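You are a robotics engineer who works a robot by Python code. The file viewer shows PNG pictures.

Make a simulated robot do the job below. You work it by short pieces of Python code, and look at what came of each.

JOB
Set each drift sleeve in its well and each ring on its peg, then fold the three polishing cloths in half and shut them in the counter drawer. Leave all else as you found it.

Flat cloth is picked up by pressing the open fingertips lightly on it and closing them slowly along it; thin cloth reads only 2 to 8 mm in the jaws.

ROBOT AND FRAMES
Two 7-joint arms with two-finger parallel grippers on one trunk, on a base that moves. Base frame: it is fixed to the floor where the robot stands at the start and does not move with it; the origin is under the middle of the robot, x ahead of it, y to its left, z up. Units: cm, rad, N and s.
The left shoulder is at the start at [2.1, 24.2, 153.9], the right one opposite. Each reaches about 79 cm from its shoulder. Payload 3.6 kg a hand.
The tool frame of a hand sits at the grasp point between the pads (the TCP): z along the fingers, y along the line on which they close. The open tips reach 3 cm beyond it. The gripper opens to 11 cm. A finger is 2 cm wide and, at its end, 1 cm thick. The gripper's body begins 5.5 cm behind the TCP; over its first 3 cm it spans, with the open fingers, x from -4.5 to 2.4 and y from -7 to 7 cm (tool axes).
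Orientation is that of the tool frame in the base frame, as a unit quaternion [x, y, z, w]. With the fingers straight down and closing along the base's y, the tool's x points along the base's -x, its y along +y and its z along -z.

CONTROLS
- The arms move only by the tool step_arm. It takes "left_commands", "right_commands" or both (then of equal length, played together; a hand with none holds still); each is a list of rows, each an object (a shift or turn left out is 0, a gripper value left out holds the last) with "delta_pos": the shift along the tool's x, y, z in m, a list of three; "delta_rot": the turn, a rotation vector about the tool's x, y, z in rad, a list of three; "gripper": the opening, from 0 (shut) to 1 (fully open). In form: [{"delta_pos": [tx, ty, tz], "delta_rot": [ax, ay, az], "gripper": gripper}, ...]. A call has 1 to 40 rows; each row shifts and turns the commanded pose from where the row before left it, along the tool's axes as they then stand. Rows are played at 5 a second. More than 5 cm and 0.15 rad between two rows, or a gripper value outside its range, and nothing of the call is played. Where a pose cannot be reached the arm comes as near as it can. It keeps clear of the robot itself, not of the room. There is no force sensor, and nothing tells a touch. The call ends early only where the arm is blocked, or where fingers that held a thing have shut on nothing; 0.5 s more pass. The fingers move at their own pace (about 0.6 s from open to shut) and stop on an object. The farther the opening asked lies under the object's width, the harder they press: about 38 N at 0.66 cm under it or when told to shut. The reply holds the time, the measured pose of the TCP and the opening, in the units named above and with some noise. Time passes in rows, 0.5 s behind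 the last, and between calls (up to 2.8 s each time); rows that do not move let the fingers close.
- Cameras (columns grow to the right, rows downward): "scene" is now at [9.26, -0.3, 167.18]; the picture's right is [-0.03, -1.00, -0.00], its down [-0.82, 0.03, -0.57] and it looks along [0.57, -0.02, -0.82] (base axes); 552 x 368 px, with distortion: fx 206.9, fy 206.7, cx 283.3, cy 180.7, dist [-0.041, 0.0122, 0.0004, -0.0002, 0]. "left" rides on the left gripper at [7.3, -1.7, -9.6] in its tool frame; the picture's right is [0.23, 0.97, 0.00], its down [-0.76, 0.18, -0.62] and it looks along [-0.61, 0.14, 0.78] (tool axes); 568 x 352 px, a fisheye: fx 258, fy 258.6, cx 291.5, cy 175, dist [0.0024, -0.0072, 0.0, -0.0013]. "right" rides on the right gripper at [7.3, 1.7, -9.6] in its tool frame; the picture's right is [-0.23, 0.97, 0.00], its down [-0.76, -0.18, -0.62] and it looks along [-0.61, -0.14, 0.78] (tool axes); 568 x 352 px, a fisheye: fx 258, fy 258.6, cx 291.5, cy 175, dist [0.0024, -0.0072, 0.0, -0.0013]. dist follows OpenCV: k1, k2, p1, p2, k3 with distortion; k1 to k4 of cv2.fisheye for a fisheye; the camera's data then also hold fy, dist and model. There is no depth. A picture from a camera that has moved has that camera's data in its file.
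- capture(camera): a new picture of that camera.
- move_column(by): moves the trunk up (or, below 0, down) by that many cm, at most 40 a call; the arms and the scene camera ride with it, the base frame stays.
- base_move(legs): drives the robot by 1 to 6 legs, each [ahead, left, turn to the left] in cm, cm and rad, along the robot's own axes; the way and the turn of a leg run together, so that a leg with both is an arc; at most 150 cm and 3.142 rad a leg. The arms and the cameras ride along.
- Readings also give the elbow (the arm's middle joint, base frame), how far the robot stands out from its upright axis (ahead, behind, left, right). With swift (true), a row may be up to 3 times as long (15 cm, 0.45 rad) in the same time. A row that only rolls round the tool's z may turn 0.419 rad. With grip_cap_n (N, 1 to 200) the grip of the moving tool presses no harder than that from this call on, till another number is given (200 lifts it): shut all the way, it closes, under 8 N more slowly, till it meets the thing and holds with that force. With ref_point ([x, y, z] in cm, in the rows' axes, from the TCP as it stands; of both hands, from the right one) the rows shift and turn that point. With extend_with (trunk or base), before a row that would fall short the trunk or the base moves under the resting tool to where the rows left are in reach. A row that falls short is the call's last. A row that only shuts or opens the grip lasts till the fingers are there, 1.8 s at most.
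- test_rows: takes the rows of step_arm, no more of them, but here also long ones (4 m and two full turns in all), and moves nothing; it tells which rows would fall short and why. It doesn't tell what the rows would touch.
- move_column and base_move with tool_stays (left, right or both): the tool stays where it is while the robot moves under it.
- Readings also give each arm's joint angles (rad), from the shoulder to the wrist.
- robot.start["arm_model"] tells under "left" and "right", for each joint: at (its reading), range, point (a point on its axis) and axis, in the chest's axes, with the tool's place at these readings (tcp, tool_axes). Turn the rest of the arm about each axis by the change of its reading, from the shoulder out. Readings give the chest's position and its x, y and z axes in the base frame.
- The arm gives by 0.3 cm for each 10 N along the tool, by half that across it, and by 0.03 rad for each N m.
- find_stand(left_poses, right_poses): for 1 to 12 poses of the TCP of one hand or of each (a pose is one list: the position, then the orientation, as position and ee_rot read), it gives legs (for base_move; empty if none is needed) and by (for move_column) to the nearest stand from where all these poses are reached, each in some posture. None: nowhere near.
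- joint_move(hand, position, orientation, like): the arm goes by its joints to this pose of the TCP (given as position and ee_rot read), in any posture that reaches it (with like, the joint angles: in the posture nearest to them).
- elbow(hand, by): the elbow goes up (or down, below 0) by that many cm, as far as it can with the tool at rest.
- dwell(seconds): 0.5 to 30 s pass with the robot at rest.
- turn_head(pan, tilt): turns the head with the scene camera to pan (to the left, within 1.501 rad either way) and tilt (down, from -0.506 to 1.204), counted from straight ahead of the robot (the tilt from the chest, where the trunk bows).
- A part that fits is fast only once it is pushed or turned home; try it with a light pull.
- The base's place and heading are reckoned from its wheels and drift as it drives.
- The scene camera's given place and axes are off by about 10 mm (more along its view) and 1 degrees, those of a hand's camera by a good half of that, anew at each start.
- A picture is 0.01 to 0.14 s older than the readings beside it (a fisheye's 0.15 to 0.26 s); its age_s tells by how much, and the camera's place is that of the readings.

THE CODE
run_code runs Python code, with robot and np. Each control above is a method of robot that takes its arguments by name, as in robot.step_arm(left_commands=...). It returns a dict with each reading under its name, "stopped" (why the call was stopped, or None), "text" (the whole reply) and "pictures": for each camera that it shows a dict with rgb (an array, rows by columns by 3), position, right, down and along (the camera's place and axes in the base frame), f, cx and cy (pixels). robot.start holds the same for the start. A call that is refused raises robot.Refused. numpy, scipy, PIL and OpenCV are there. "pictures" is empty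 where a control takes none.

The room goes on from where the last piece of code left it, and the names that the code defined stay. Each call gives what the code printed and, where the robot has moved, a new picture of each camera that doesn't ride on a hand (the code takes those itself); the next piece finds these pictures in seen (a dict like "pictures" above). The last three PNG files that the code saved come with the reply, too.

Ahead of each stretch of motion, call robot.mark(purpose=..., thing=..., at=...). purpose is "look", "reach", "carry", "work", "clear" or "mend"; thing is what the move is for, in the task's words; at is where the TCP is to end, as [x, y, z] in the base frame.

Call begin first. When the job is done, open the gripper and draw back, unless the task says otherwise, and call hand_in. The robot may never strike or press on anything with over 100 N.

Request:
begin()

```text
The code runs in /workdir/runs/start0.
clock: 0.0
left_position: [34.06, 6.23, 109.42]
left_ee_rot: [0.003, 1.0, -0.003, -0.003]
left_opening: 11.01
left_joint angles: [0.152, -0.08, -0.504, 1.67, 0.871, -2.332, 1.37]
left_elbow: [9.21, 20.2, 123.62]
right_position: [38.66, -24.86, 101.82]
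right_ee_rot: [0.002, 1.0, 0.003, -0.001]
right_opening: 11.01
right_joint angles: [0.763, 0.693, -1.449, 1.424, 1.344, -1.293, 1.201]
right_elbow: [20.18, -41.89, 135.41]
trunk travel left (down, up): [-65.2, 11.1]
robot x, y, heading: [-0.21, 0.4, 0.005]
stands out: [44.0, 28.0, 30.0, 49.0]
chest position: [0.15, -0.02, 153.85]
chest axes: [[1.0, 0.0, -0.0032], [0.0, 1.0, 0.0001], [0.0032, -0.0001, 1.0]]
head pan, tilt: [-0.033, 0.96]
at 0 s; pictures: scene
```

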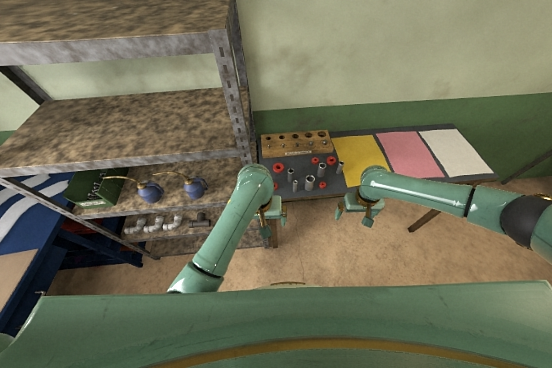

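```python
import json, cv2
from PIL import Image
print({k:(v if k not in('pictures','arm_model') else '...') for k,v in robot.start.items()})
print(robot.start['arm_model'])
def save(p,name,s=2):
    im=Image.fromarray(p['rgb']); im=im.resize((im.width*s,im.height*s),Image.LANCZOS); im.save(name)
for c in ['scene','left','right']:
    r=robot.capture(camera=c)
    p=r['pictures'][c]
    print(c,{k:v for k,v in p.items() if k!='rgb'})
    save(p,c+'.png',3 if c=='scene' else 2)
```

```text
{'stopped': None, 'text': 'clock: 0.0\nleft_position: [34.06, 6.23, 109.42]\nleft_ee_rot: [0.003, 1.0, -0.003, -0.003]\nleft_opening: 11.01\nleft_joint angles: [0.152, -0.08, -0.504, 1.67, 0.871, -2.332, 1.37]\nleft_elbow: [9.21, 20.2, 123.62]\nright_position: [38.66, -24.86, 101.82]\nright_ee_rot: [0.002, 1.0, 0.003, -0.001]\nright_opening: 11.01\nright_joint angles: [0.763, 0.693, -1.449, 1.424, 1.344, -1.293, 1.201]\nright_elbow: [20.18, -41.89, 135.41]\ntrunk travel left (down, up): [-65.2, 11.1]\nrobot x, y, heading: [-0.21, 0.4, 0.005]\nstands out: [44.0, 28.0, 30.0, 49.0]\nchest position: [0.15, -0.02, 153.85]\nchest axes: [[1.0, 0.0, -0.0032], [0.0, 1.0, 0.0001], [0.0032, -0.0001, 1.0]]\nhead pan, tilt: [-0.033, 0.96]', 'clock': 0.0, 'left_position': [34.06, 6.23, 109.42], 'left_ee_rot': [0.003, 1.0, -0.003, -0.003], 'left_opening': 11.01, 'left_joint angles': [0.152, -0.08, -0.504, 1.67, 0.871, -2.332, 1.37], 'left_elbow': [9.21, 20.2, 123.62], 'right_position': [38.66, -24.86, 101.82], 'right_ee_rot': [0.002, 1.0, 0.003, -0.001], 'right_opening': 11.01, 'right_joint angles': [0.763, 0.693, -1.449, 1.424, 1.344, -1.293, 1.201], 'right_elbow': [20.18, -41.89, 135.41], 'trunk travel left (down, up)': [-65.2, 11.1], 'robot x, y, heading': [-0.21, 0.4, 0.005], 'stands out': [44.0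, 28.0, 30.0, 49.0], 'chest position': [0.15, -0.02, 153.85], 'chest axes': [[1.0, 0.0, -0.0032], [0.0, 1.0, 0.0001], [0.0032, -0.0001, 1.0]], 'head pan, tilt': [-0.033, 0.96], 'pictures': '...', 'arm_model': '...'}
{'left': {'at': [0.15167, -0.08081, -0.5037, 1.67011, 0.87162, -2.33211, 1.36991], 'range': [[-1.15192, 2.96706], [-0.40143, 2.56563], [-2.56563, 2.56563], [0.03491, 2.51327], [-2.86234, 2.86234], [-2.86234, 2.86234], [-3.00197, 3.00197]], 'point': [[1.95, 17.39, 0.02], [1.95, 24.19, 0.02], [3.36, 23.43, -9.2], [9.16, 20.26, -30.22], [17.6, 15.55, -30.56], [34.06, 6.33, -25.31], [34.05, 6.3, -30.81]], 'axis': [[0.0, -1.0, 0.0001], [0.9885, 0.0, 0.1513], [-0.1508, 0.0809, 0.9852], [-0.4878, -0.873, -0.003], [-0.8407, 0.4706, -0.2679], [-0.8482, -0.1661, 0.5029], [0.0021, 0.0055, 1.0]], 'slides': [False, False, False, False, False, False, False], 'tcp': [34.02, 6.23, -44.31], 'tool_axes': [[-1.0, 0.0046, 0.0021], [0.0046, 1.0, -0.0055], [-0.0021, -0.0055, -1.0]]}, 'right': {'at': [0.76219, 0.69237, -1.4488, 1.42454, 1.34355, -1.29277, 1.20096], 'range': [[-1.15192, 2.96706], [-0.40143, 2.56563], [-2.56563, 2.56563], [0.03491, 2.51327], [-2.86234, 2.86234], [-2.86234, 2.86234], [-3.00197, 3.00197]], 'point': [[1.95, -17.35, 0.03], [1.95, -24.15, 0.03], [6.93, -30.13, -5.18], [20.07, -41.84, -18.43], [26.89, -37.9, -24.03], [38.6, -24.92, -32.87], [38.61, -24.89, -38.37]], 'axis': [[0.0, -1.0, 0.0001], [-0.7231, -0.0001, -0.6908], [0.5317, -0.6384, -0.5565], [0.664, -0.0936, 0.7418], [0.5976, 0.6628, -0.4512], [0.8076, -0.3136, -0.4995], [0.0027, 0.0047, -1.0]], 'slides': [False, False, False, False, False, False, False], 'tcp': [38.65, -24.83, -51.87], 'tool_axes': [[-1.0, 0.0037, -0.0026], [0.0036, 1.0, 0.0047], [0.0027, 0.0047, -1.0]]}}
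scene {'position': array([  9.26,  -0.3 , 167.18]), 'right': array([-3.400e-02, -9.994e-01, -1.000e-04]), 'down': array([-0.8185,  0.0279, -0.5739]), 'along': array([ 0.5735, -0.0194, -0.8189]), 'f': 206.9, 'cx': 283.3, 'cy': 180.7, 'fy': 206.7, 'dist': array([-0.041 ,  0.0122,  0.0004, -0.0002,  0.    ]), 'model': 'radial', 'age_s': 0.086}
left {'position': array([ 26.88,   4.56, 119.  ]), 'right': array([-0.2232,  0.9748, -0.0028]), 'down': array([0.7654, 0.1769, 0.6187]), 'along': array([ 0.6036,  0.1359, -0.7856]), 'f': 258.0, 'cx': 291.5, 'cy': 175.0, 'fy': 258.6, 'dist': array([ 0.0024, -0.0072,  0.    , -0.0013]), 'model': 'fisheye', 'age_s': 0.256}
right {'position': array([ 31.42, -23.14, 111.34]), 'right': array([0.2307, 0.973 , 0.006 ]), 'down': array([ 0.7611, -0.1843,  0.622 ]), 'along': array([ 0.6063, -0.1389, -0.783 ]), 'f': 258.0, 'cx': 291.5, 'cy': 175.0, 'fy': 258.6, 'dist': array([ 0.0024, -0.0072,  0.    , -0.0013]), 'model': 'fisheye', 'age_s': 0.178}
at 0 s; pictures: scene.png, left.png, right.png
```

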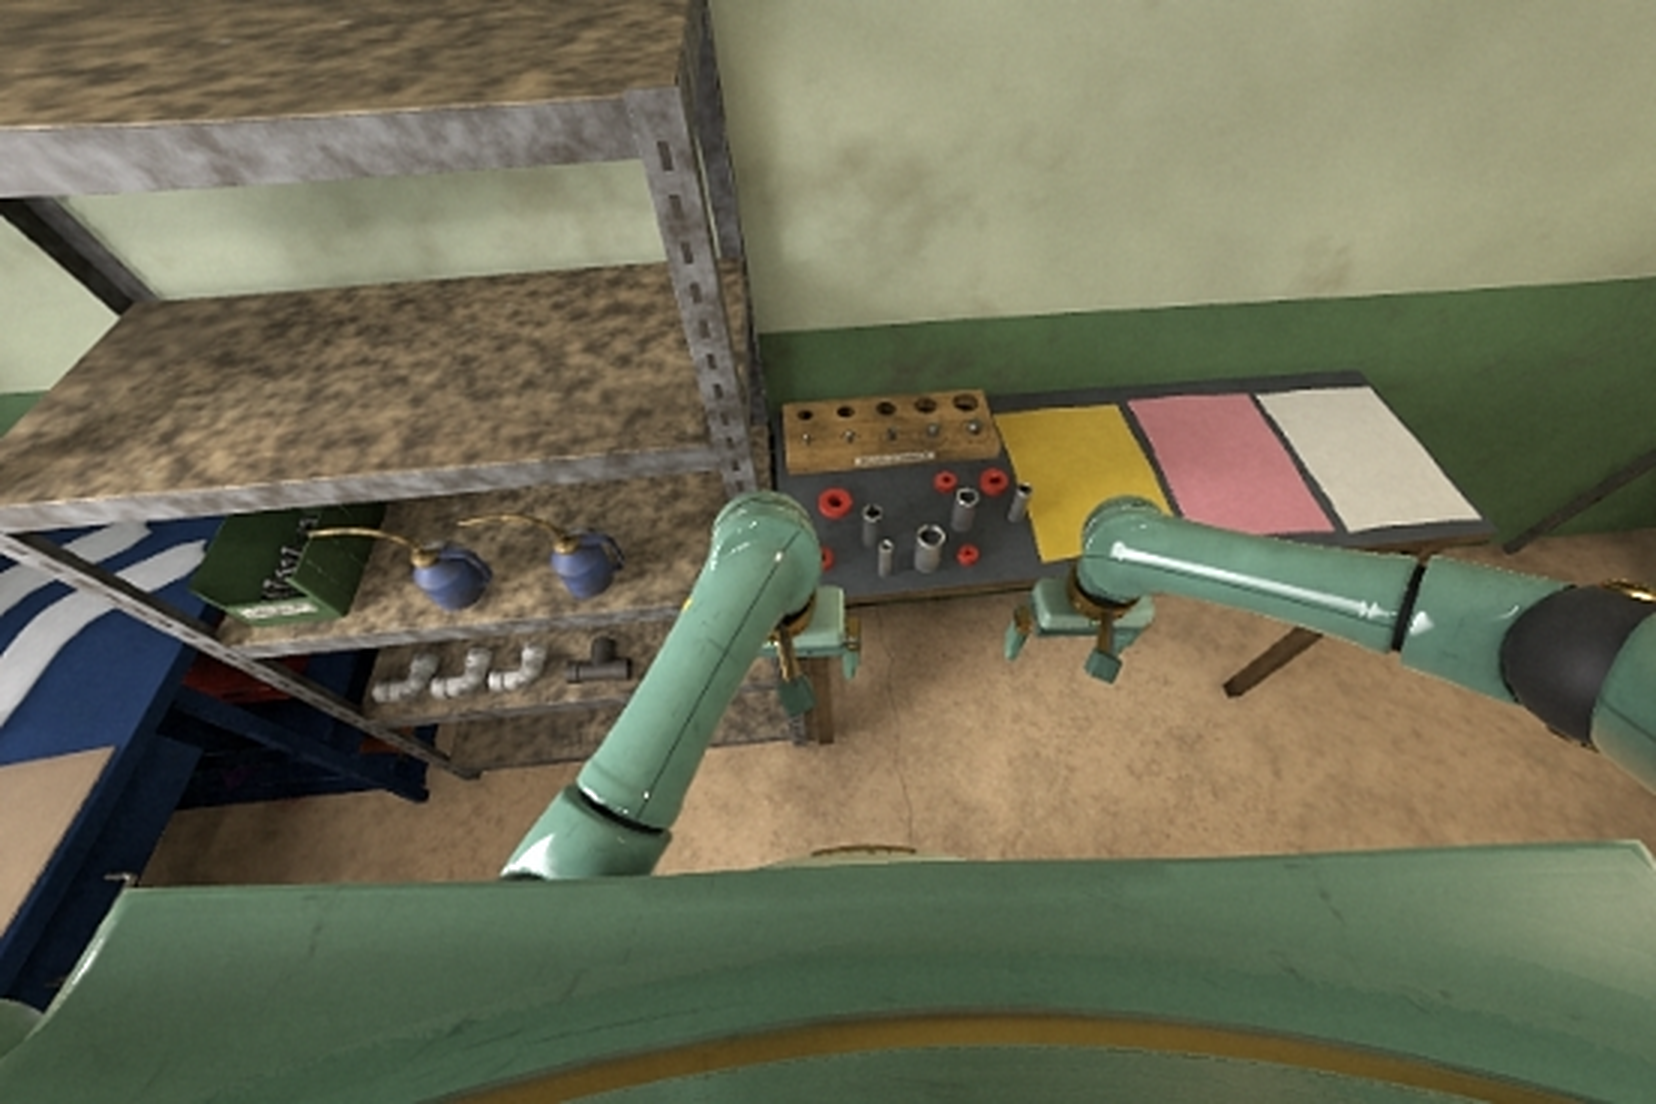

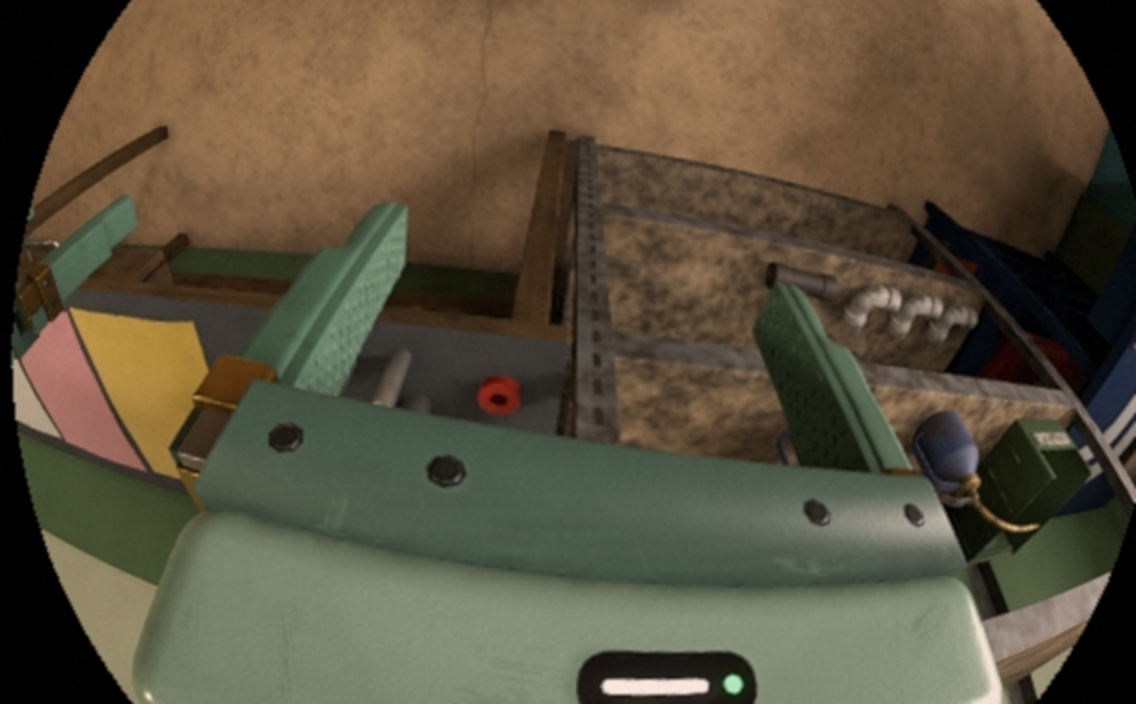

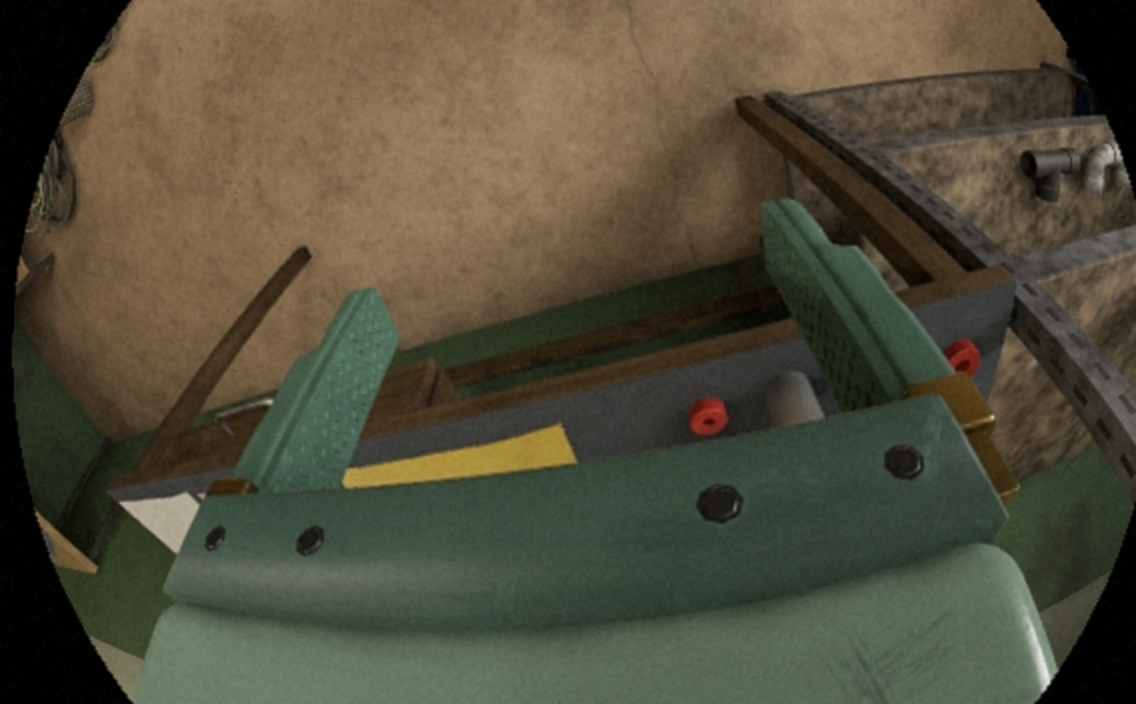

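```python
from scipy.spatial.transform import Rotation as Rot
np.set_printoptions(precision=3,suppress=True,linewidth=150)
def Kof(p): return np.array([[p['f'],0,p['cx']],[0,p['fy'],p['cy']],[0,0,1.]])
def Rof(p):
    M=np.stack([p['right'],p['down'],p['along']],1).astype(float)
    u,s,vt=np.linalg.svd(M); return u@vt
def ray(p,uv):
    uv=np.array(uv,float).reshape(-1,1,2)
    if p['model']=='fisheye':
        x=(uv[:,0,0]-p['cx'])/p['f']; y=(uv[:,0,1]-p['cy'])/p['fy']
        td=np.hypot(x,y); t=td.copy(); k=p['dist']
        for i in range(20): t=td/(1+k[0]*t**2+k[1]*t**4+k[2]*t**6+k[3]*t**8)
        s=np.sin(t)/np.maximum(td,1e-9)
        d=np.stack([x*s,y*s,np.cos(t)],1)
    else:
        n=cv2.undistortPointsIter(uv,Kof(p),np.array(p['dist'],float),None,None,(cv2.TERM_CRITERIA_COUNT,50,1e-9))[:,0]
        d=np.c_[n,np.ones(len(n))]; d/=np.linalg.norm(d,axis=1)[:,None]
    return d@Rof(p).T
def proj(p,X):
    X=np.array(X,float).reshape(-1,3); c=(X-p['position'])@Rof(p)
    if p['model']=='fisheye':
        r=np.hypot(c[:,0],c[:,1]); t=np.arctan2(r,c[:,2]); k=p['dist']
        td=t*(1+k[0]*t**2+k[1]*t**4+k[2]*t**6+k[3]*t**8)
        s=td/np.maximum(r,1e-9)
        return np.stack([p['cx']+p['f']*c[:,0]*s,p['cy']+p['fy']*c[:,1]*s],1)
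    return cv2.projectPoints(c,np.zeros(3),np.zeros(3),Kof(p),np.array(p['dist'],float))[0][:,0]
def onz(p,uv,z):
    d=ray(p,uv); o=p['position']; return o+d*((z-o[2])/d[:,2])[:,None]
def tri(obs):
    A=np.zeros((3,3));b=np.zeros(3);L=[]
    for p,uv in obs:
        d=ray(p,uv)[0];M=np.eye(3)-np.outer(d,d);A+=M;b+=M@p['position'];L.append((M,p['position']))
    X=np.linalg.solve(A,b); return X,[round(float(np.linalg.norm(M@(X-o))),2) for M,o in L]
def crop(p,x0,y0,x1,y1,s,name,grid=10,img=None,gamma=1.0):
    a=(p['rgb'] if img is None else img)[y0:y1,x0:x1]
    if gamma!=1: a=(255*(a/255.)**gamma).astype(np.uint8)
    a=cv2.resize(a,None,fx=s,fy=s,interpolation=cv2.INTER_CUBIC).copy()
    if grid:
        for x in range((x0//grid+1)*grid,x1,grid):
            X=int((x-x0+.5)*s); cv2.line(a,(X,0),(X,8),(255,255,0),1); cv2.putText(a,str(x),(X-12,20),0,.4,(255,255,0),1)
        for y in range((y0//grid+1)*grid,y1,grid):
            Y=int((y-y0+.5)*s); cv2.line(a,(0,Y),(8,Y),(255,255,0),1); cv2.putText(a,str(y),(10,Y+4),0,.4,(255,255,0),1)
    Image.fromarray(a).save(name)
def cap(c,n=1):
    ps=[robot.capture(camera=c)['pictures'][c] for i in range(n)]
    p=dict(ps[-1]); p['rgb']=np.mean([q['rgb'].astype(float) for q in ps],0).round().astype(np.uint8)
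    for k in ['position','right','down','along']: p[k]=np.mean([q[k] for q in ps],0)
    return p
S0=cap('scene',6);L0=cap('left',4);R0=cap('right',4)
crop(S0,250,120,360,210,12,'a.png')
crop(S0,320,110,510,240,8,'b.png')
print(robot.capture(camera='scene')['text'])
```

```text
taken
at 0 s; pictures: a.png, b.png
```

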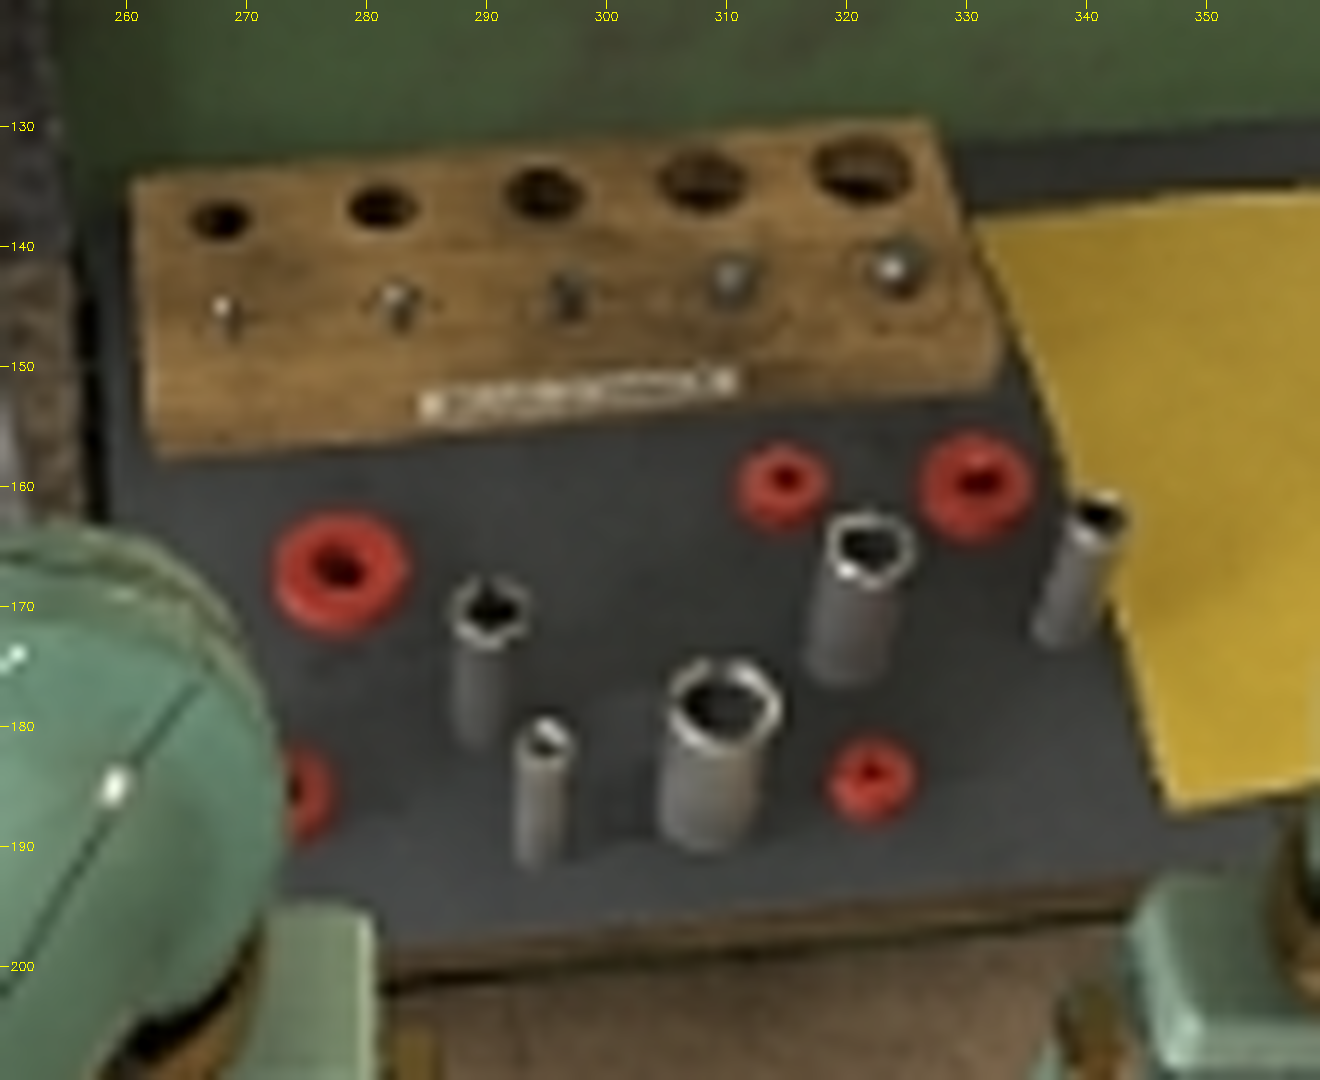

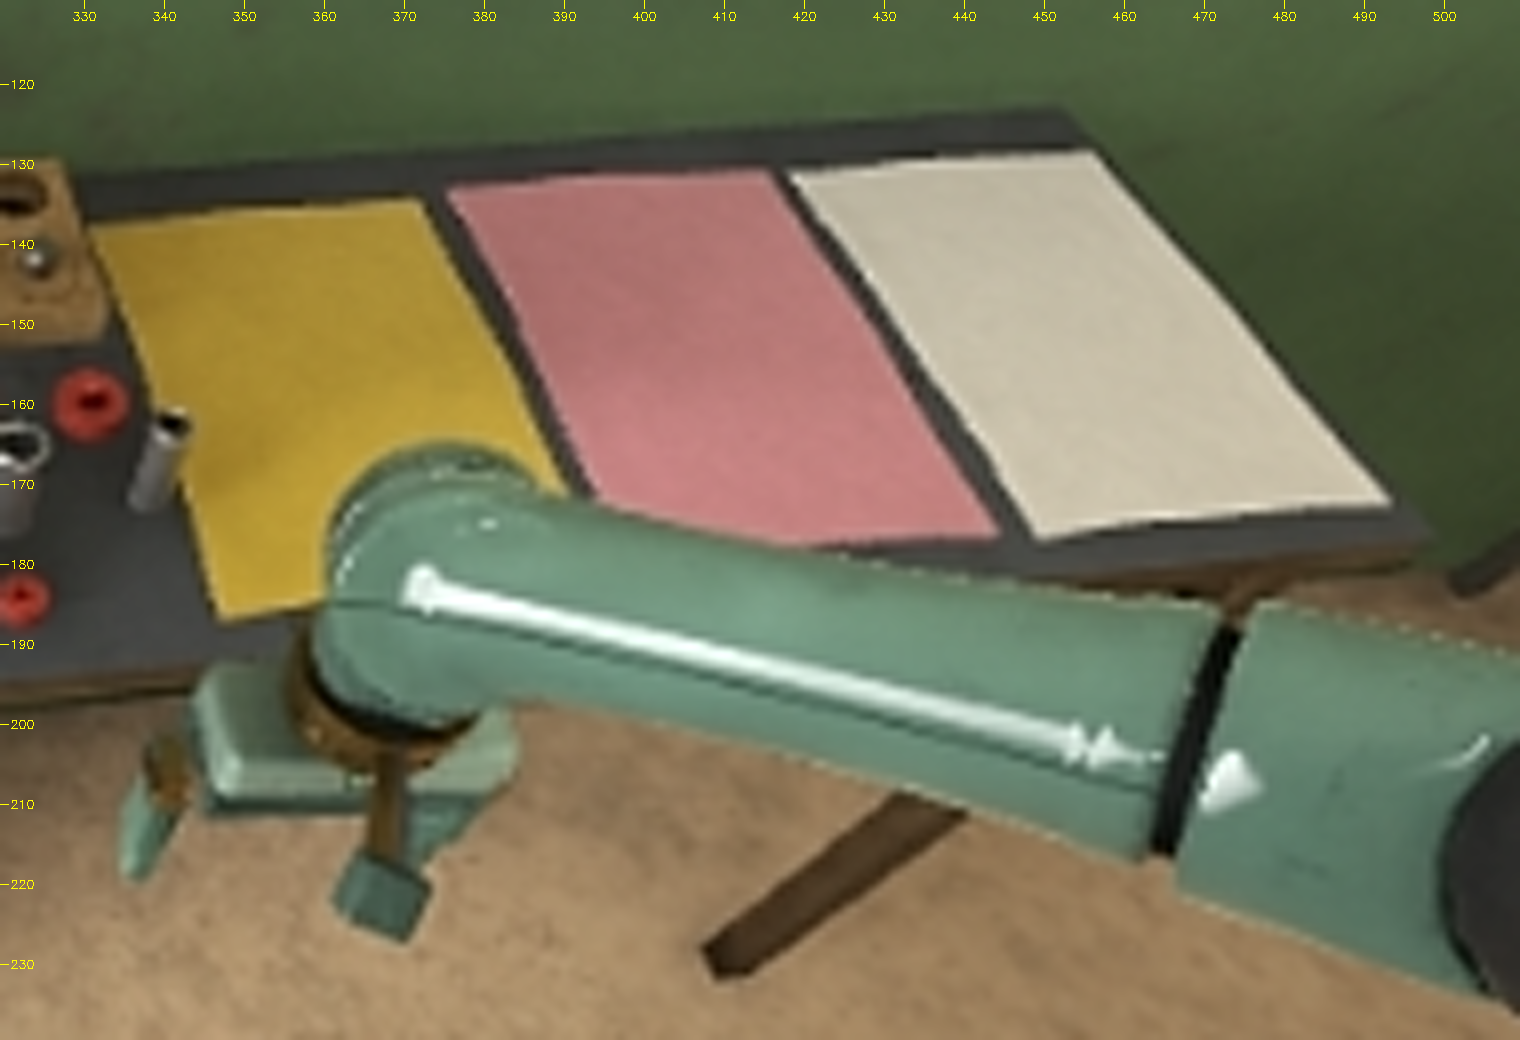

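```python
crop(R0,260,110,530,260,5,'a.png',grid=20,gamma=.8)
crop(R0,30,110,260,290,6,'b.png',grid=20,gamma=.7)
crop(L0,0,100,310,260,5,'c.png',grid=20,gamma=.8)
```

```text
at 0 s; pictures: a.png, b.png, c.png
```

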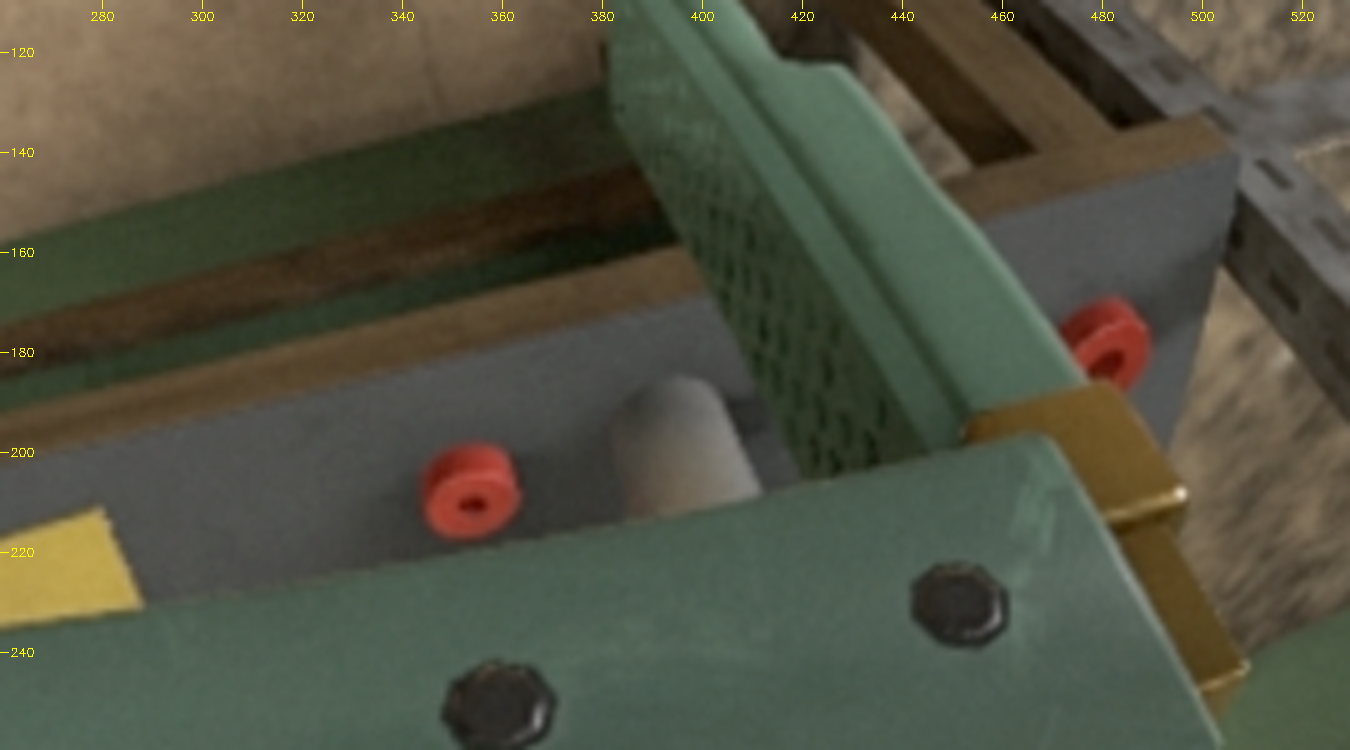

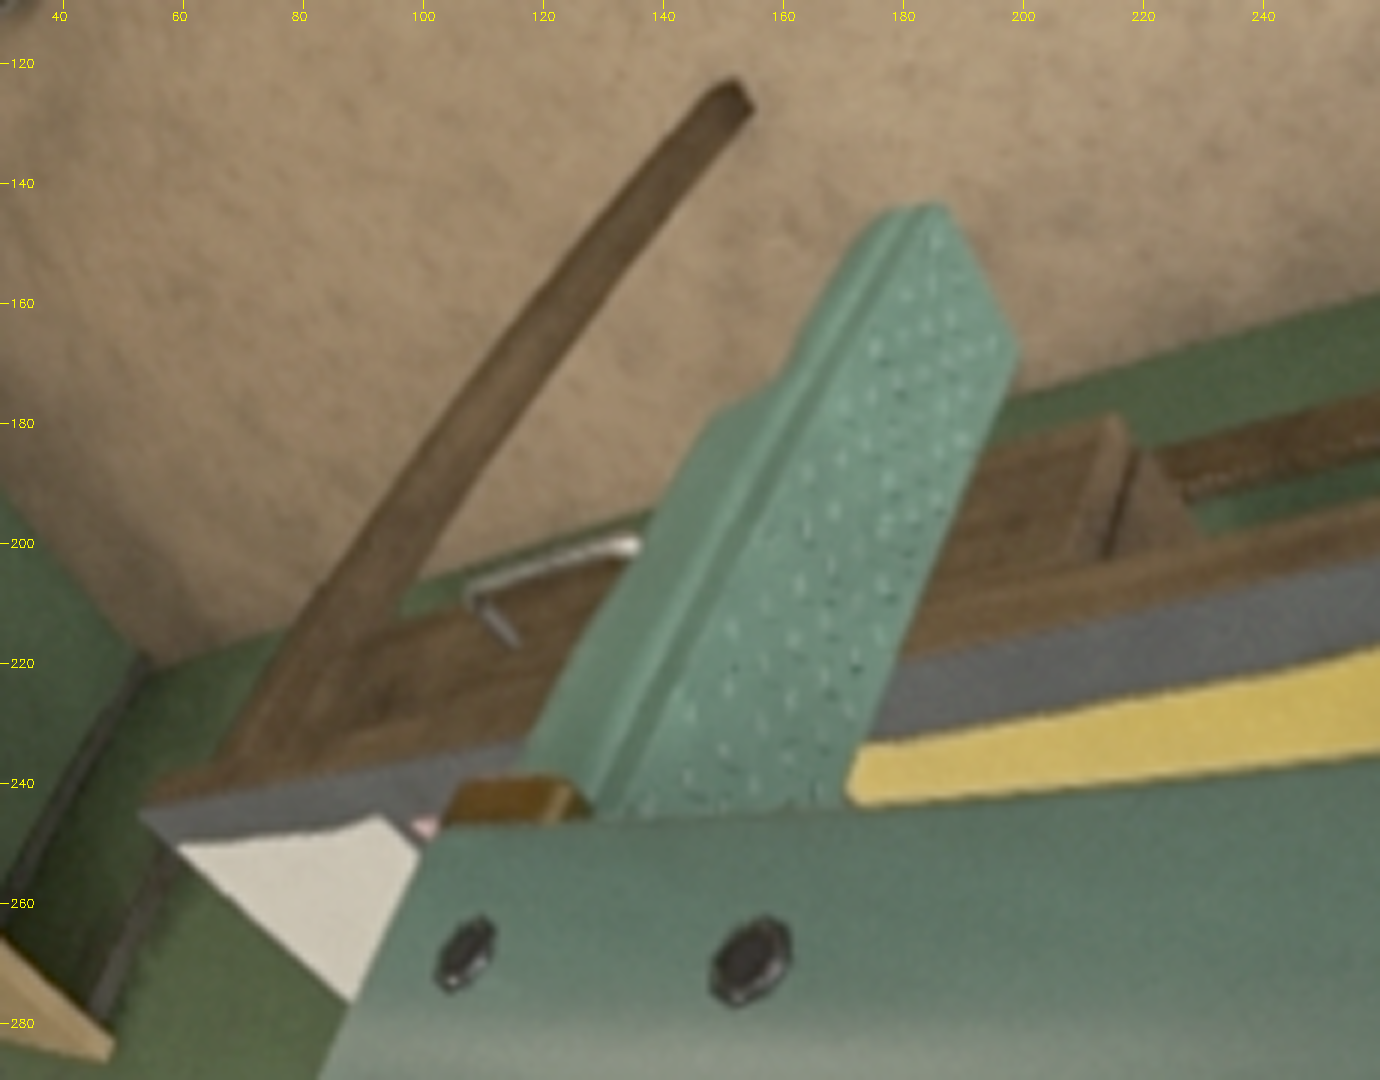

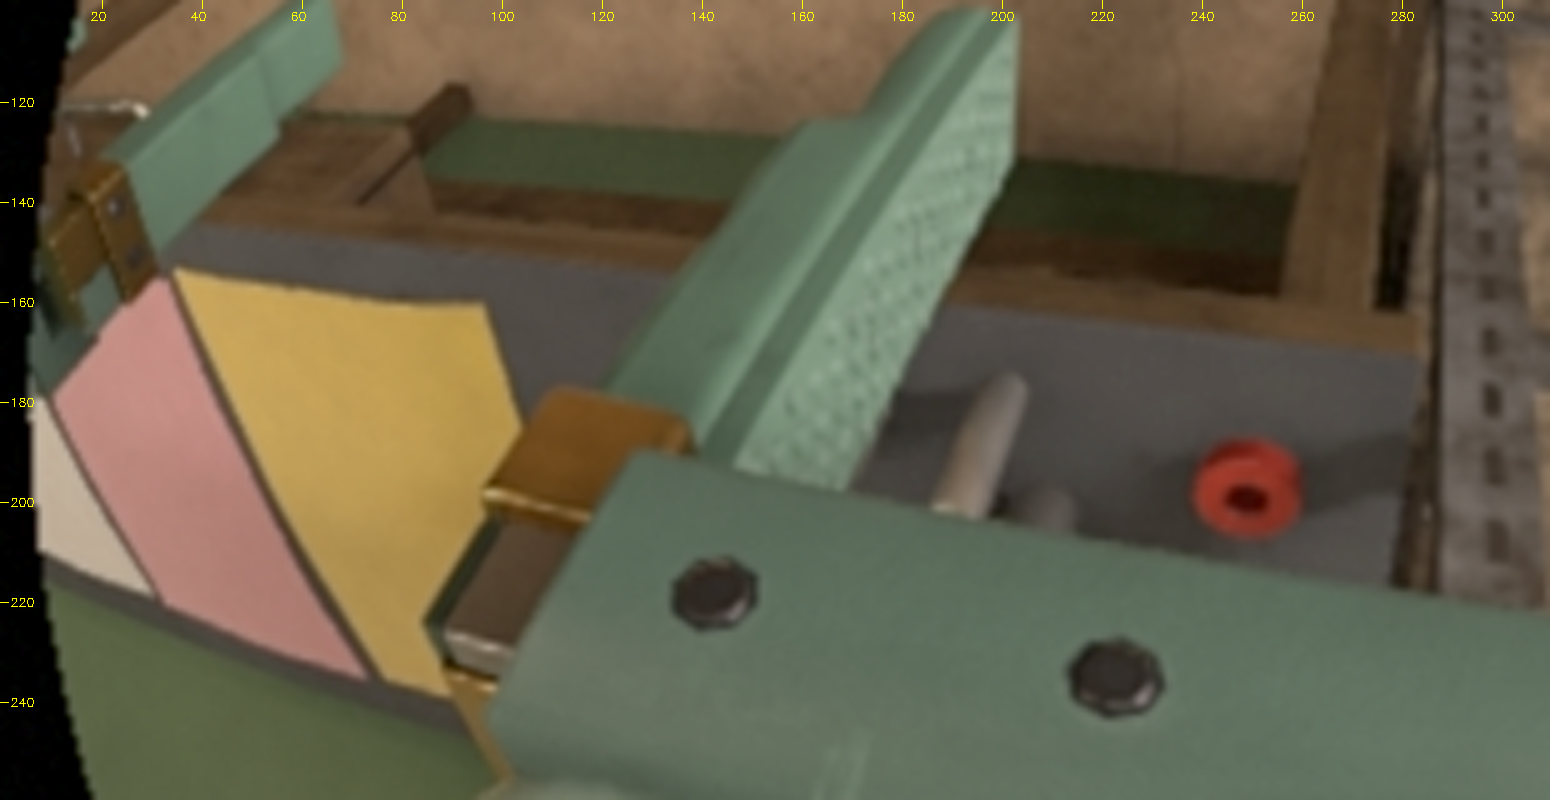

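```python
def cp(x0,y0,s): return lambda X,Y:(x0+X/s-.5,y0+Y/s-.5)
sa=cp(250,120,12); sb=cp(320,110,8); ra=cp(260,110,5); rb=cp(30,110,6); lc=cp(0,100,5)
print('yellow near-left',tri([(S0,sa(1172,815)),(R0,ra(103,507)),(L0,lc(485,302))]))
print(' RL',tri([(R0,ra(103,507)),(L0,lc(485,302))]))
print('ring small',tri([(S0,sa(872,772)),(R0,ra(472,503))]))
print('ring left',tri([(S0,sa(290,790)),(R0,ra(1105,362)),(L0,lc(1246,497))]))
print(' RL',tri([(R0,ra(1105,362)),(L0,lc(1246,497))]))
print('table corner L',tri([(R0,ra(1241,150)),(L0,lc(1420,355))]))
print('table corner R',tri([(R0,rb(140,815)),(S0,sb(1436,537))]))
print('white nr',tri([(R0,rb(177,847)),(S0,sb(1395,503))]))
print('white nl',tri([(R0,rb(382,815)),(S0,sb(1038,541))]))
print('yellow fr',tri([(L0,lc(385,680)),(S0,sb(420,200))]))
print('pink fl',tri([(L0,lc(370,680)),(S0,sb(445,188))]))
print('drawer bl corner',tri([(R0,rb(1118,414)),(L0,lc(405,125))]))
print('handle r',tri([(R0,rb(470,592)),(L0,lc(65,108))]))
```

```text
yellow near-left (array([ 64.155, -33.719,  79.418]), [1.3, 1.02, 0.81])
 RL (array([ 61.824, -32.155,  81.032]), [0.12, 0.12])
ring small (array([ 65.215, -20.628,  82.065]), [1.22, 1.22])
ring left (array([63.357,  3.53 , 83.301]), [2.01, 0.91, 1.17])
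 RL (array([62.341,  3.985, 83.135]), [0.23, 0.23])
table corner L (array([54.979,  9.336, 81.986]), [0.27, 0.27])
table corner R (array([  69.372, -121.008,   78.207]), [0.85, 0.85])
white nr (array([  72.367, -120.009,   78.22 ]), [0.83, 0.83])
white nl (array([ 70.637, -93.537,  77.521]), [0.71, 0.71])
yellow fr (array([105.212, -59.953,  77.733]), [0.49, 0.49])
pink fl (array([106.847, -62.625,  77.395]), [0.54, 0.54])
drawer bl corner (array([ 60.975, -46.667,  69.369]), [0.03, 0.03])
handle r (array([ 59.807, -77.745,  74.274]), [0.18, 0.18])
at 0 s; pictures: none, as the robot has not moved
```

```python
Z=81
pts={'ringA big':(sa(340,568),2),'ringB':(sa(785,478),1.6),'ringC':(sa(978,482),2),'ringD':(sa(872,772),1.6),'ringE':(sa(290,790),2),
'slv1 base':(sa(540,850),0),'slv2 base':(sa(1062,628),0),'slv3 base':(sa(482,725),0),'slv4 base':(sa(848,655),0),'slv5 base':(sa(708,810),0),
'blk fl base':(sa(155,460),0),'blk fr base':(sa(990,390),0),
'y nl':(sa(1172,815),0),'y fl':(sb(88,228),0),'y fr':(sb(420,200),0),'p fl':(sb(445,188),0),'p fr':(sb(772,170),0),'p nr':(sb(1000,535),0),
'w fl':(sb(788,175),0),'w fr':(sb(1095,150),0),'w nr':(sb(1395,503),0),'w nl':(sb(1038,541),0),'t nr':(sb(1436,537),0),'t fr':(sb(1060,108),0),'t n':(sa(400,945),0),'t n2':(sa(1140,875),0),'t fl':(sa(80,215),0)}
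for k,(uv,h) in pts.items(): print(k,onz(S0,uv,Z+h)[0])
for nm,(X,Y),b in [('1',(545,742),(540,850)),('2',(1098,515),(1062,628)),('3',(490,610),(482,725)),('4',(870,547),(848,655)),('5',(725,703),(708,810))]:
    B=onz(S0,sa(*b),Z)[0]
    print(nm,[(h,round(float(np.linalg.norm(onz(S0,sa(X,Y),Z+h)[0][:2]-B[:2])),2)) for h in (6,7,8,9)])
for X,Y in [(221,220),(382,207),(543,195),(703,182),(862,171)]: print('well',onz(S0,sa(X,Y),Z+4)[0])
for X,Y in [(228,325),(398,315),(566,305),(732,293),(897,280)]: print('peg',onz(S0,sa(X,Y),Z+4)[0])
print('shelf post',onz(S0,[268,247],0), onz(S0,[275,247],0))
crop(S0,180,0,340,260,5,'a.png',grid=20)
```

```text
ringA big [77.145  0.253 83.   ]
ringB [ 81.985 -19.817  82.6  ]
ringC [ 81.132 -28.344  83.   ]
ringD [ 65.948 -21.456  82.6  ]
ringE [65.607  2.508 83.   ]
slv1 base [63.631 -7.66  81.   ]
slv2 base [ 74.336 -31.295  81.   ]
slv3 base [69.993 -5.605 81.   ]
slv4 base [ 73.174 -21.685  81.   ]
slv5 base [ 65.354 -14.763  81.   ]
blk fl base [85.427  8.652 81.   ]
blk fr base [ 88.505 -30.541  81.   ]
y nl [ 64.438 -34.071  81.   ]
y fl [ 99.828 -31.593  81.   ]
y fr [102.207 -57.587  81.   ]
p fl [103.492 -59.924  81.   ]
p fr [104.986 -86.616  81.   ]
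p nr [ 69.539 -87.47   81.   ]
w fl [104.391 -87.664  81.   ]
w fr [ 106.818 -114.225   81.   ]
w nr [  71.294 -116.339   81.   ]
w nl [ 68.973 -89.819  81.   ]
t nr [  68.413 -117.343   81.   ]
t fr [ 111.927 -113.997   81.   ]
t n [59.33  -1.769 81.   ]
t n2 [ 61.57  -32.134  81.   ]
t fl [101.786  12.794  81.   ]
1 [(6, 1.23), (7, 0.54), (8, 0.23), (9, 0.89)]
2 [(6, 1.48), (7, 0.58), (8, 0.39), (9, 1.29)]
3 [(6, 1.54), (7, 0.76), (8, 0.12), (9, 0.82)]
4 [(6, 1.15), (7, 0.33), (8, 0.59), (9, 1.44)]
5 [(6, 1.17), (7, 0.44), (8, 0.32), (9, 1.05)]
well [96.905  5.484 85.   ]
well [97.526 -2.17  85.   ]
well [98.096 -9.886 85.   ]
well [ 98.756 -17.635  85.   ]
well [ 99.296 -25.403  85.   ]
peg [89.987  5.098 85.   ]
peg [90.352 -2.7   85.   ]
peg [ 90.734 -10.458  85.   ]
peg [ 91.262 -18.199  85.   ]
peg [ 91.871 -25.985  85.   ]
shelf post [[61.31  10.319  0.   ]] [[61.125  4.663  0.   ]]
at 0 s; pictures: a.png
```

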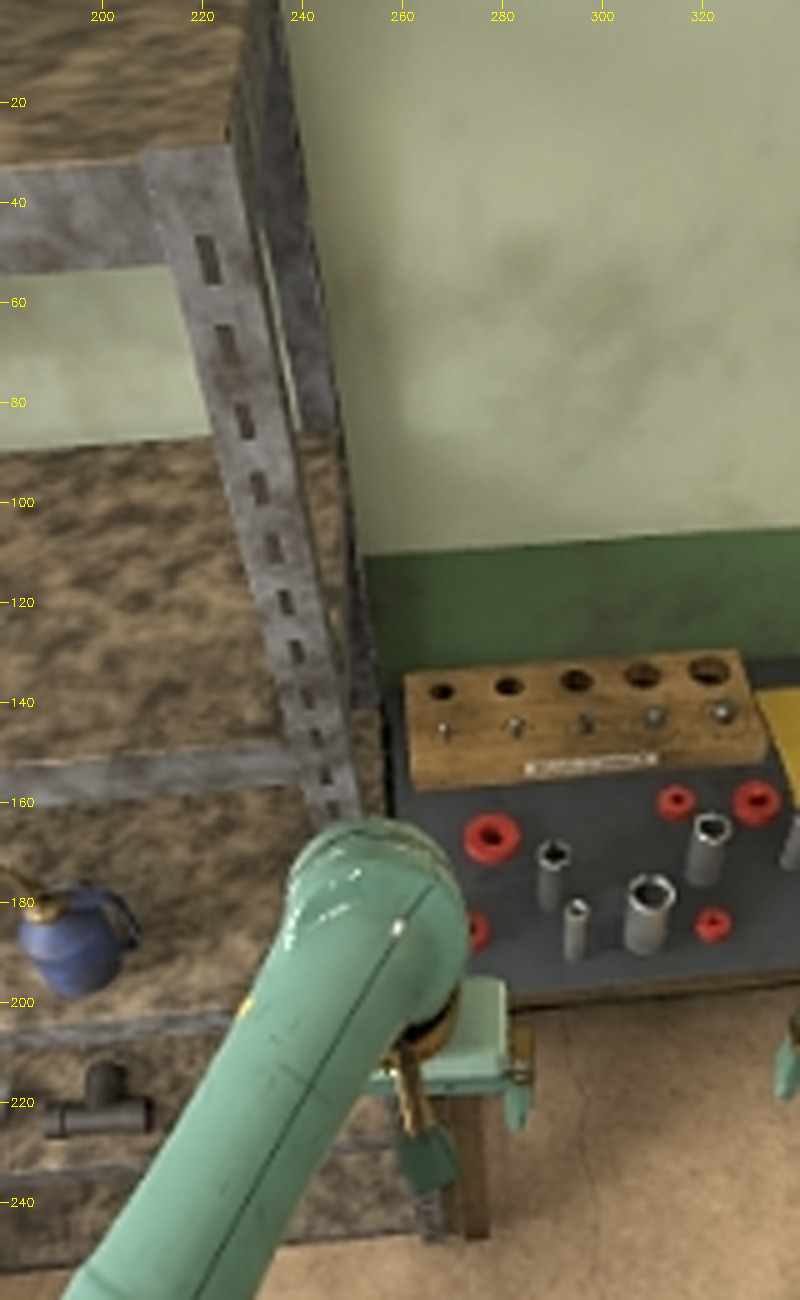

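```python
TH=0.078
R_down=np.array([[-1,0,0],[0,1,0],[0,0,-1.]])
def ori(yaw=0,pitch=0,roll=0,flip=False):
    # yaw about base z; pitch>0: fingers point forward; roll about base x
    R=Rot.from_euler('z',yaw).as_matrix()@Rot.from_euler('y',-pitch).as_matrix()@Rot.from_euler('x',roll).as_matrix()@R_down
    if flip: R=R@Rot.from_euler('z',np.pi).as_matrix()
    return R
def pose(p,R): return [float(v) for v in p]+[float(v) for v in Rot.from_matrix(R).as_quat()]
P=[(95,5.5,92),(95,5.5,100),(97,-25,92),(97,-25,100),(88,5,88),(63,3,84),(64,-21,84),(72,-31,88),(62,-7,100),(75,0,84)]
for pitch,flip in [(0,False),(.25,False),(.5,True),(.3,True)]:
  for h in ('right','left'):
    r=robot.find_stand(**{h+'_poses':[pose(p,ori(TH,pitch,0,flip)) for p in P]})
    print(pitch,flip,h,r['text'])
```

```text
0 False right legs: [[45.0, -22.5, 0.0], [0.0, 0.0, 1.047]]
by: -20.0
0 False left legs: [[45.0, -22.5, 0.0], [0.0, 0.0, -1.047]]
by: -10.0
0.25 False right legs: [[37.5, -15.0, 0.0], [0.0, 0.0, 1.571]]
by: -10.0
0.25 False left legs: [[45.0, -30.0, 0.0], [0.0, 0.0, -0.524]]
by: -10.0
0.5 True right legs: [[30.0, 0.0, 0.0], [0.0, 0.0, 1.047]]
by: -10.0
0.5 True left legs: [[45.0, -30.0, 0.0], [0.0, 0.0, -0.524]]
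by: -10.0
0.3 True right legs: [[37.5, -15.0, 0.0], [0.0, 0.0, 1.571]]
by: -10.0
0.3 True left legs: [[45.0, -30.0, 0.0], [0.0, 0.0, -0.524]]
by: -10.0
at 0 s; pictures: scene
```

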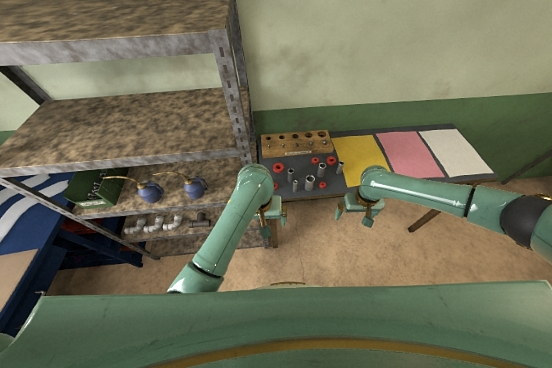

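```python
state={}
def upd(r):
    for k,v in r.items():
        if k not in('pictures',): state[k]=v
    return r
upd(robot.start)
def brief(r):
    print('stopped:',r['stopped']); print(r['text'])
robot.mark(purpose='reach',thing='drift sleeves',at=[38.7,-24.9,101.8])
r=upd(robot.move_column(by=-20,tool_stays='both')); brief(r)
```

```text
stopped: None
clock: 0.5
left_position: [34.05, 6.22, 109.42]
left_ee_rot: [0.003, 1.0, -0.003, -0.003]
left_opening: 11.01
left_joint angles: [0.152, -0.08, -0.504, 1.67, 0.871, -2.332, 1.37]
left_elbow: [9.21, 20.2, 123.62]
left hand out of reach, approached as far as the arm can: row 1
right_position: [38.66, -24.87, 101.82]
right_ee_rot: [0.002, 1.0, 0.003, -0.001]
right_opening: 11.01
right_joint angles: [0.763, 0.693, -1.449, 1.424, 1.344, -1.293, 1.201]
right_elbow: [20.18, -41.89, 135.41]
trunk travel left (down, up): [-65.0, 11.3]
robot x, y, heading: [-0.21, 0.4, 0.005]
stands out: [44.0, 28.0, 30.0, 49.0]
chest position: [0.15, -0.02, 153.85]
chest axes: [[1.0, 0.0, -0.0032], [0.0, 1.0, 0.0001], [0.0032, -0.0001, 1.0]]
head pan, tilt: [-0.033, 0.96]
at 1 s; pictures: scene
```

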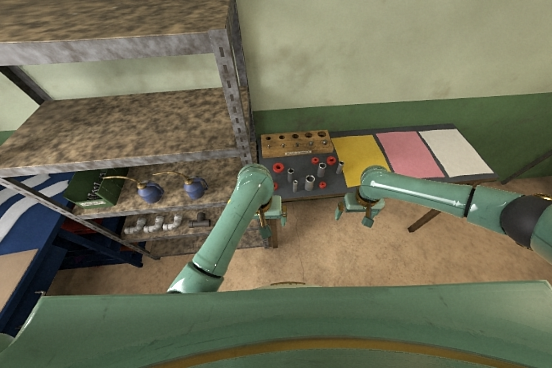

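```python
from scipy.spatial.transform import Slerp
def cur(h):
    return np.array(state[h+'_position'],float), Rot.from_quat(state[h+'_ee_rot']).as_matrix()
grip={'left':1.0,'right':1.0}
def plan(p0,R0,g0,wps,blend=3.0,n=None,ease=True):
    # wps: dicts p,R,g (opening 0..1), v (cm per row). returns list of (p,R,g)
    P=[np.array(p0,float)];Rs=[R0];G=[g0];T=[0.]
    for w in wps:
        p=np.array(w.get('p',P[-1]),float);R=w.get('R',Rs[-1]);g=w.get('g',G[-1]);v=w.get('v',4.0)
        a=np.linalg.norm(Rot.from_matrix(Rs[-1].T@R).as_rotvec())
        t=max(np.linalg.norm(p-P[-1])/v,a/w.get('w',0.12),w.get('t',0),1e-3)
        P.append(p);Rs.append(R);G.append(g);T.append(T[-1]+t)
    P=np.array(P);T=np.array(T);sl=Slerp(T,Rot.from_matrix(np.array(Rs)))
    def pos(t):
        for i in range(1,len(T)-1):
            l0=np.linalg.norm(P[i]-P[i-1]);l1=np.linalg.norm(P[i+1]-P[i]);b=wps[i-1].get('b',blend)
            if b<=0 or l0<1e-3 or l1<1e-3: continue
            f0=min(.5,b/l0);f1=min(.5,b/l1);ta=T[i]-f0*(T[i]-T[i-1]);tb=T[i]+f1*(T[i+1]-T[i])
            if ta<=t<=tb:
                u=.5*(t-ta)/(T[i]-ta) if t<T[i] else .5+.5*(t-T[i])/(tb-T[i])
                A=P[i]+f0*(P[i-1]-P[i]);B=P[i]+f1*(P[i+1]-P[i])
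                return (1-u)**2*A+2*u*(1-u)*P[i]+u*u*B
        return np.array([np.interp(t,T,P[:,k]) for k in range(3)])
    tot=T[-1]
    N=n or max(1,int(np.ceil(tot+(1.0 if ease and tot>1.5 else 0))))
    w=np.ones(N)
    if ease and N>=3: w[0]=w[-1]=.5
    ts=np.minimum(np.cumsum(w)/w.sum()*tot,tot)
    return [(pos(t),sl(t).as_matrix(),float(np.interp(t,T,G))) for t in ts]
def torows(p0,R0,seq):
    rows=[];p,R=p0,R0
    for q,Q,g in seq:
        rows.append({'delta_pos':[float(v) for v in R.T@(q-p)/100],'delta_rot':[float(v) for v in Rot.from_matrix(R.T@Q).as_rotvec()],'gripper':float(np.clip(g,0,1))})
        p,R=q,Q
    return rows
def mkrows(h,wps,n=None,**kw):
    p0,R0=cur(h); return torows(p0,R0,plan(p0,R0,grip[h],wps,n=n,**kw))
def short(r,hs=('left','right')):
    extra=[l for l in r['text'].split('\n') if not any(l.startswith(s) for s in('clock','left_','right_','trunk travel','robot x','stands','chest','head pan'))]
    print('t',r.get('clock'),'stopped:',r['stopped'],extra)
    for h in hs: print(' ',h,state[h+'_position'],state[h+'_ee_rot'],'open',state[h+'_opening'],'elbow',state[h+'_elbow'],'q',state[h+'_joint angles'])
def go(h,wps,test=False,blend=3.0,**kw):
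    rows=mkrows(h,wps,blend=blend)
    if test:
        print(len(rows),robot.test_rows(**{h+'_commands':rows})['text']); return
    r=upd(robot.step_arm(**{h+'_commands':rows},**kw)); grip[h]=rows[-1]['gripper']; short(r,(h,)); return r
def go2(wl,wr,test=False,blend=3.0,**kw):
    n=max(len(mkrows('left',wl,blend=blend)),len(mkrows('right',wr,blend=blend)))
    a=mkrows('left',wl,n=n,blend=blend);b=mkrows('right',wr,n=n,blend=blend)
    if test:
        print(n,robot.test_rows(left_commands=a,right_commands=b)['text']); return
    r=upd(robot.step_arm(left_commands=a,right_commands=b,**kw)); grip['left']=a[-1]['gripper'];grip['right']=b[-1]['gripper']; short(r); return r
go('left',[dict(p=[30,30,118],R=ori(0.2))],test=True)
go('left',[dict(p=[28,32,122],R=ori(0.2))],test=True)
```

```text
8 every row is in reach
9 every row is in reach
at 1 s; pictures: scene
```

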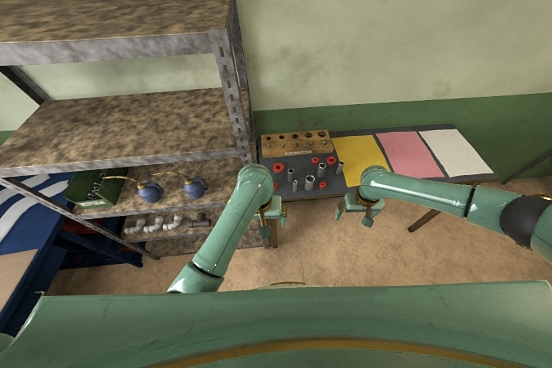

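```python
robot.mark(purpose='clear',thing='left hand away from the shelf post',at=[30,30,116])
go('left',[dict(p=[30,30,116],R=ori(0.1))])
robot.mark(purpose='reach',thing='drift sleeves',at=[38.7,-24.9,101.8])
r=upd(robot.move_column(by=-20,tool_stays='right')); brief(r)
```

```text
t 3.2 stopped: None ["left joints allow a turn about the tool's z of: [4.538, -1.396]"]
  left [29.97, 29.98, 116.02] [-0.051, 0.999, 0.001, 0.001] open 11.01 elbow [7.21, 47.8, 133.69] q [0.127, 0.902, -0.494, 2.14, 1.548, -2.077, 1.545]
stopped: None
clock: 6.7
left_position: [29.96, 29.98, 96.07]
left_ee_rot: [-0.051, 0.999, 0.003, 0.001]
left_opening: 11.01
left_joint angles: [0.436, 1.131, -0.908, 2.197, 1.501, -1.758, 1.583]
left_elbow: [11.21, 51.39, 120.01]
right_position: [38.68, -24.9, 101.86]
right_ee_rot: [0.003, 1.0, 0.003, -0.001]
right_opening: 11.01
right_joint angles: [1.126, 0.965, -1.393, 2.007, 1.78, -1.778, 1.59]
right_elbow: [21.71, -48.18, 124.5]
trunk travel left (down, up): [-45.0, 31.3]
robot x, y, heading: [-0.21, 0.4, 0.005]
stands out: [44.0, 28.0, 59.0, 55.0]
chest position: [1.73, 0.01, 133.62]
chest axes: [[0.9989, 0.0, -0.0473], [0.0, 1.0, 0.0], [0.0473, 0.0, 0.9989]]
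head pan, tilt: [-0.033, 0.96]
at 7 s; pictures: scene
```

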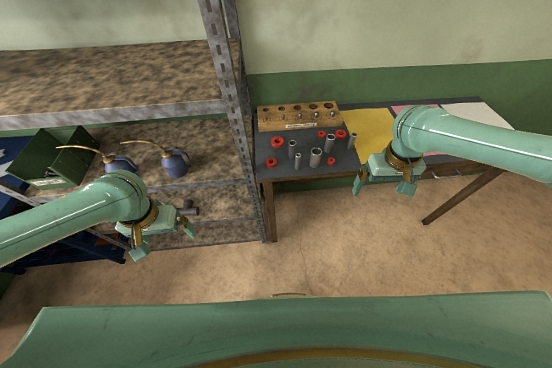

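```python
S1=cap('scene',6);R1=cap('right',3)
crop(S1,240,90,380,250,8,'a.png',gamma=.8)
crop(S1,360,90,552,240,7,'b.png',gamma=.7)
print(S1['position'],S1['along'])
for z in (15,25,35): print('base front',z,onz(S1,[288,293],z),onz(S0,[288,282],z))
print(tri([(S1,[288,293]),(S0,[288,282])]))
print('leg',onz(S1,[[269,242],[277,242],[262,242]],0))
print('leg R',onz(S1,[[421,222],[426,225]],0))
```

```text
[ 11.32  -0.28 146.89] [ 0.573 -0.019 -0.819]
base front 15 [[25.646 -3.445 15.   ]] [[32.461 -4.244 15.   ]]
base front 25 [[24.559 -3.205 25.   ]] [[30.937 -3.985 25.   ]]
base front 35 [[23.473 -2.965 35.   ]] [[29.412 -3.726 35.   ]]
(array([  8.698,   0.047, 170.932]), [0.25, 0.25])
leg [[60.63   8.341  0.   ]
 [60.44   2.585  0.   ]
 [60.792 13.379  0.   ]]
leg R [[  71.623 -108.766    0.   ]
 [  69.026 -111.667    0.   ]]
at 7 s; pictures: a.png, b.png
```

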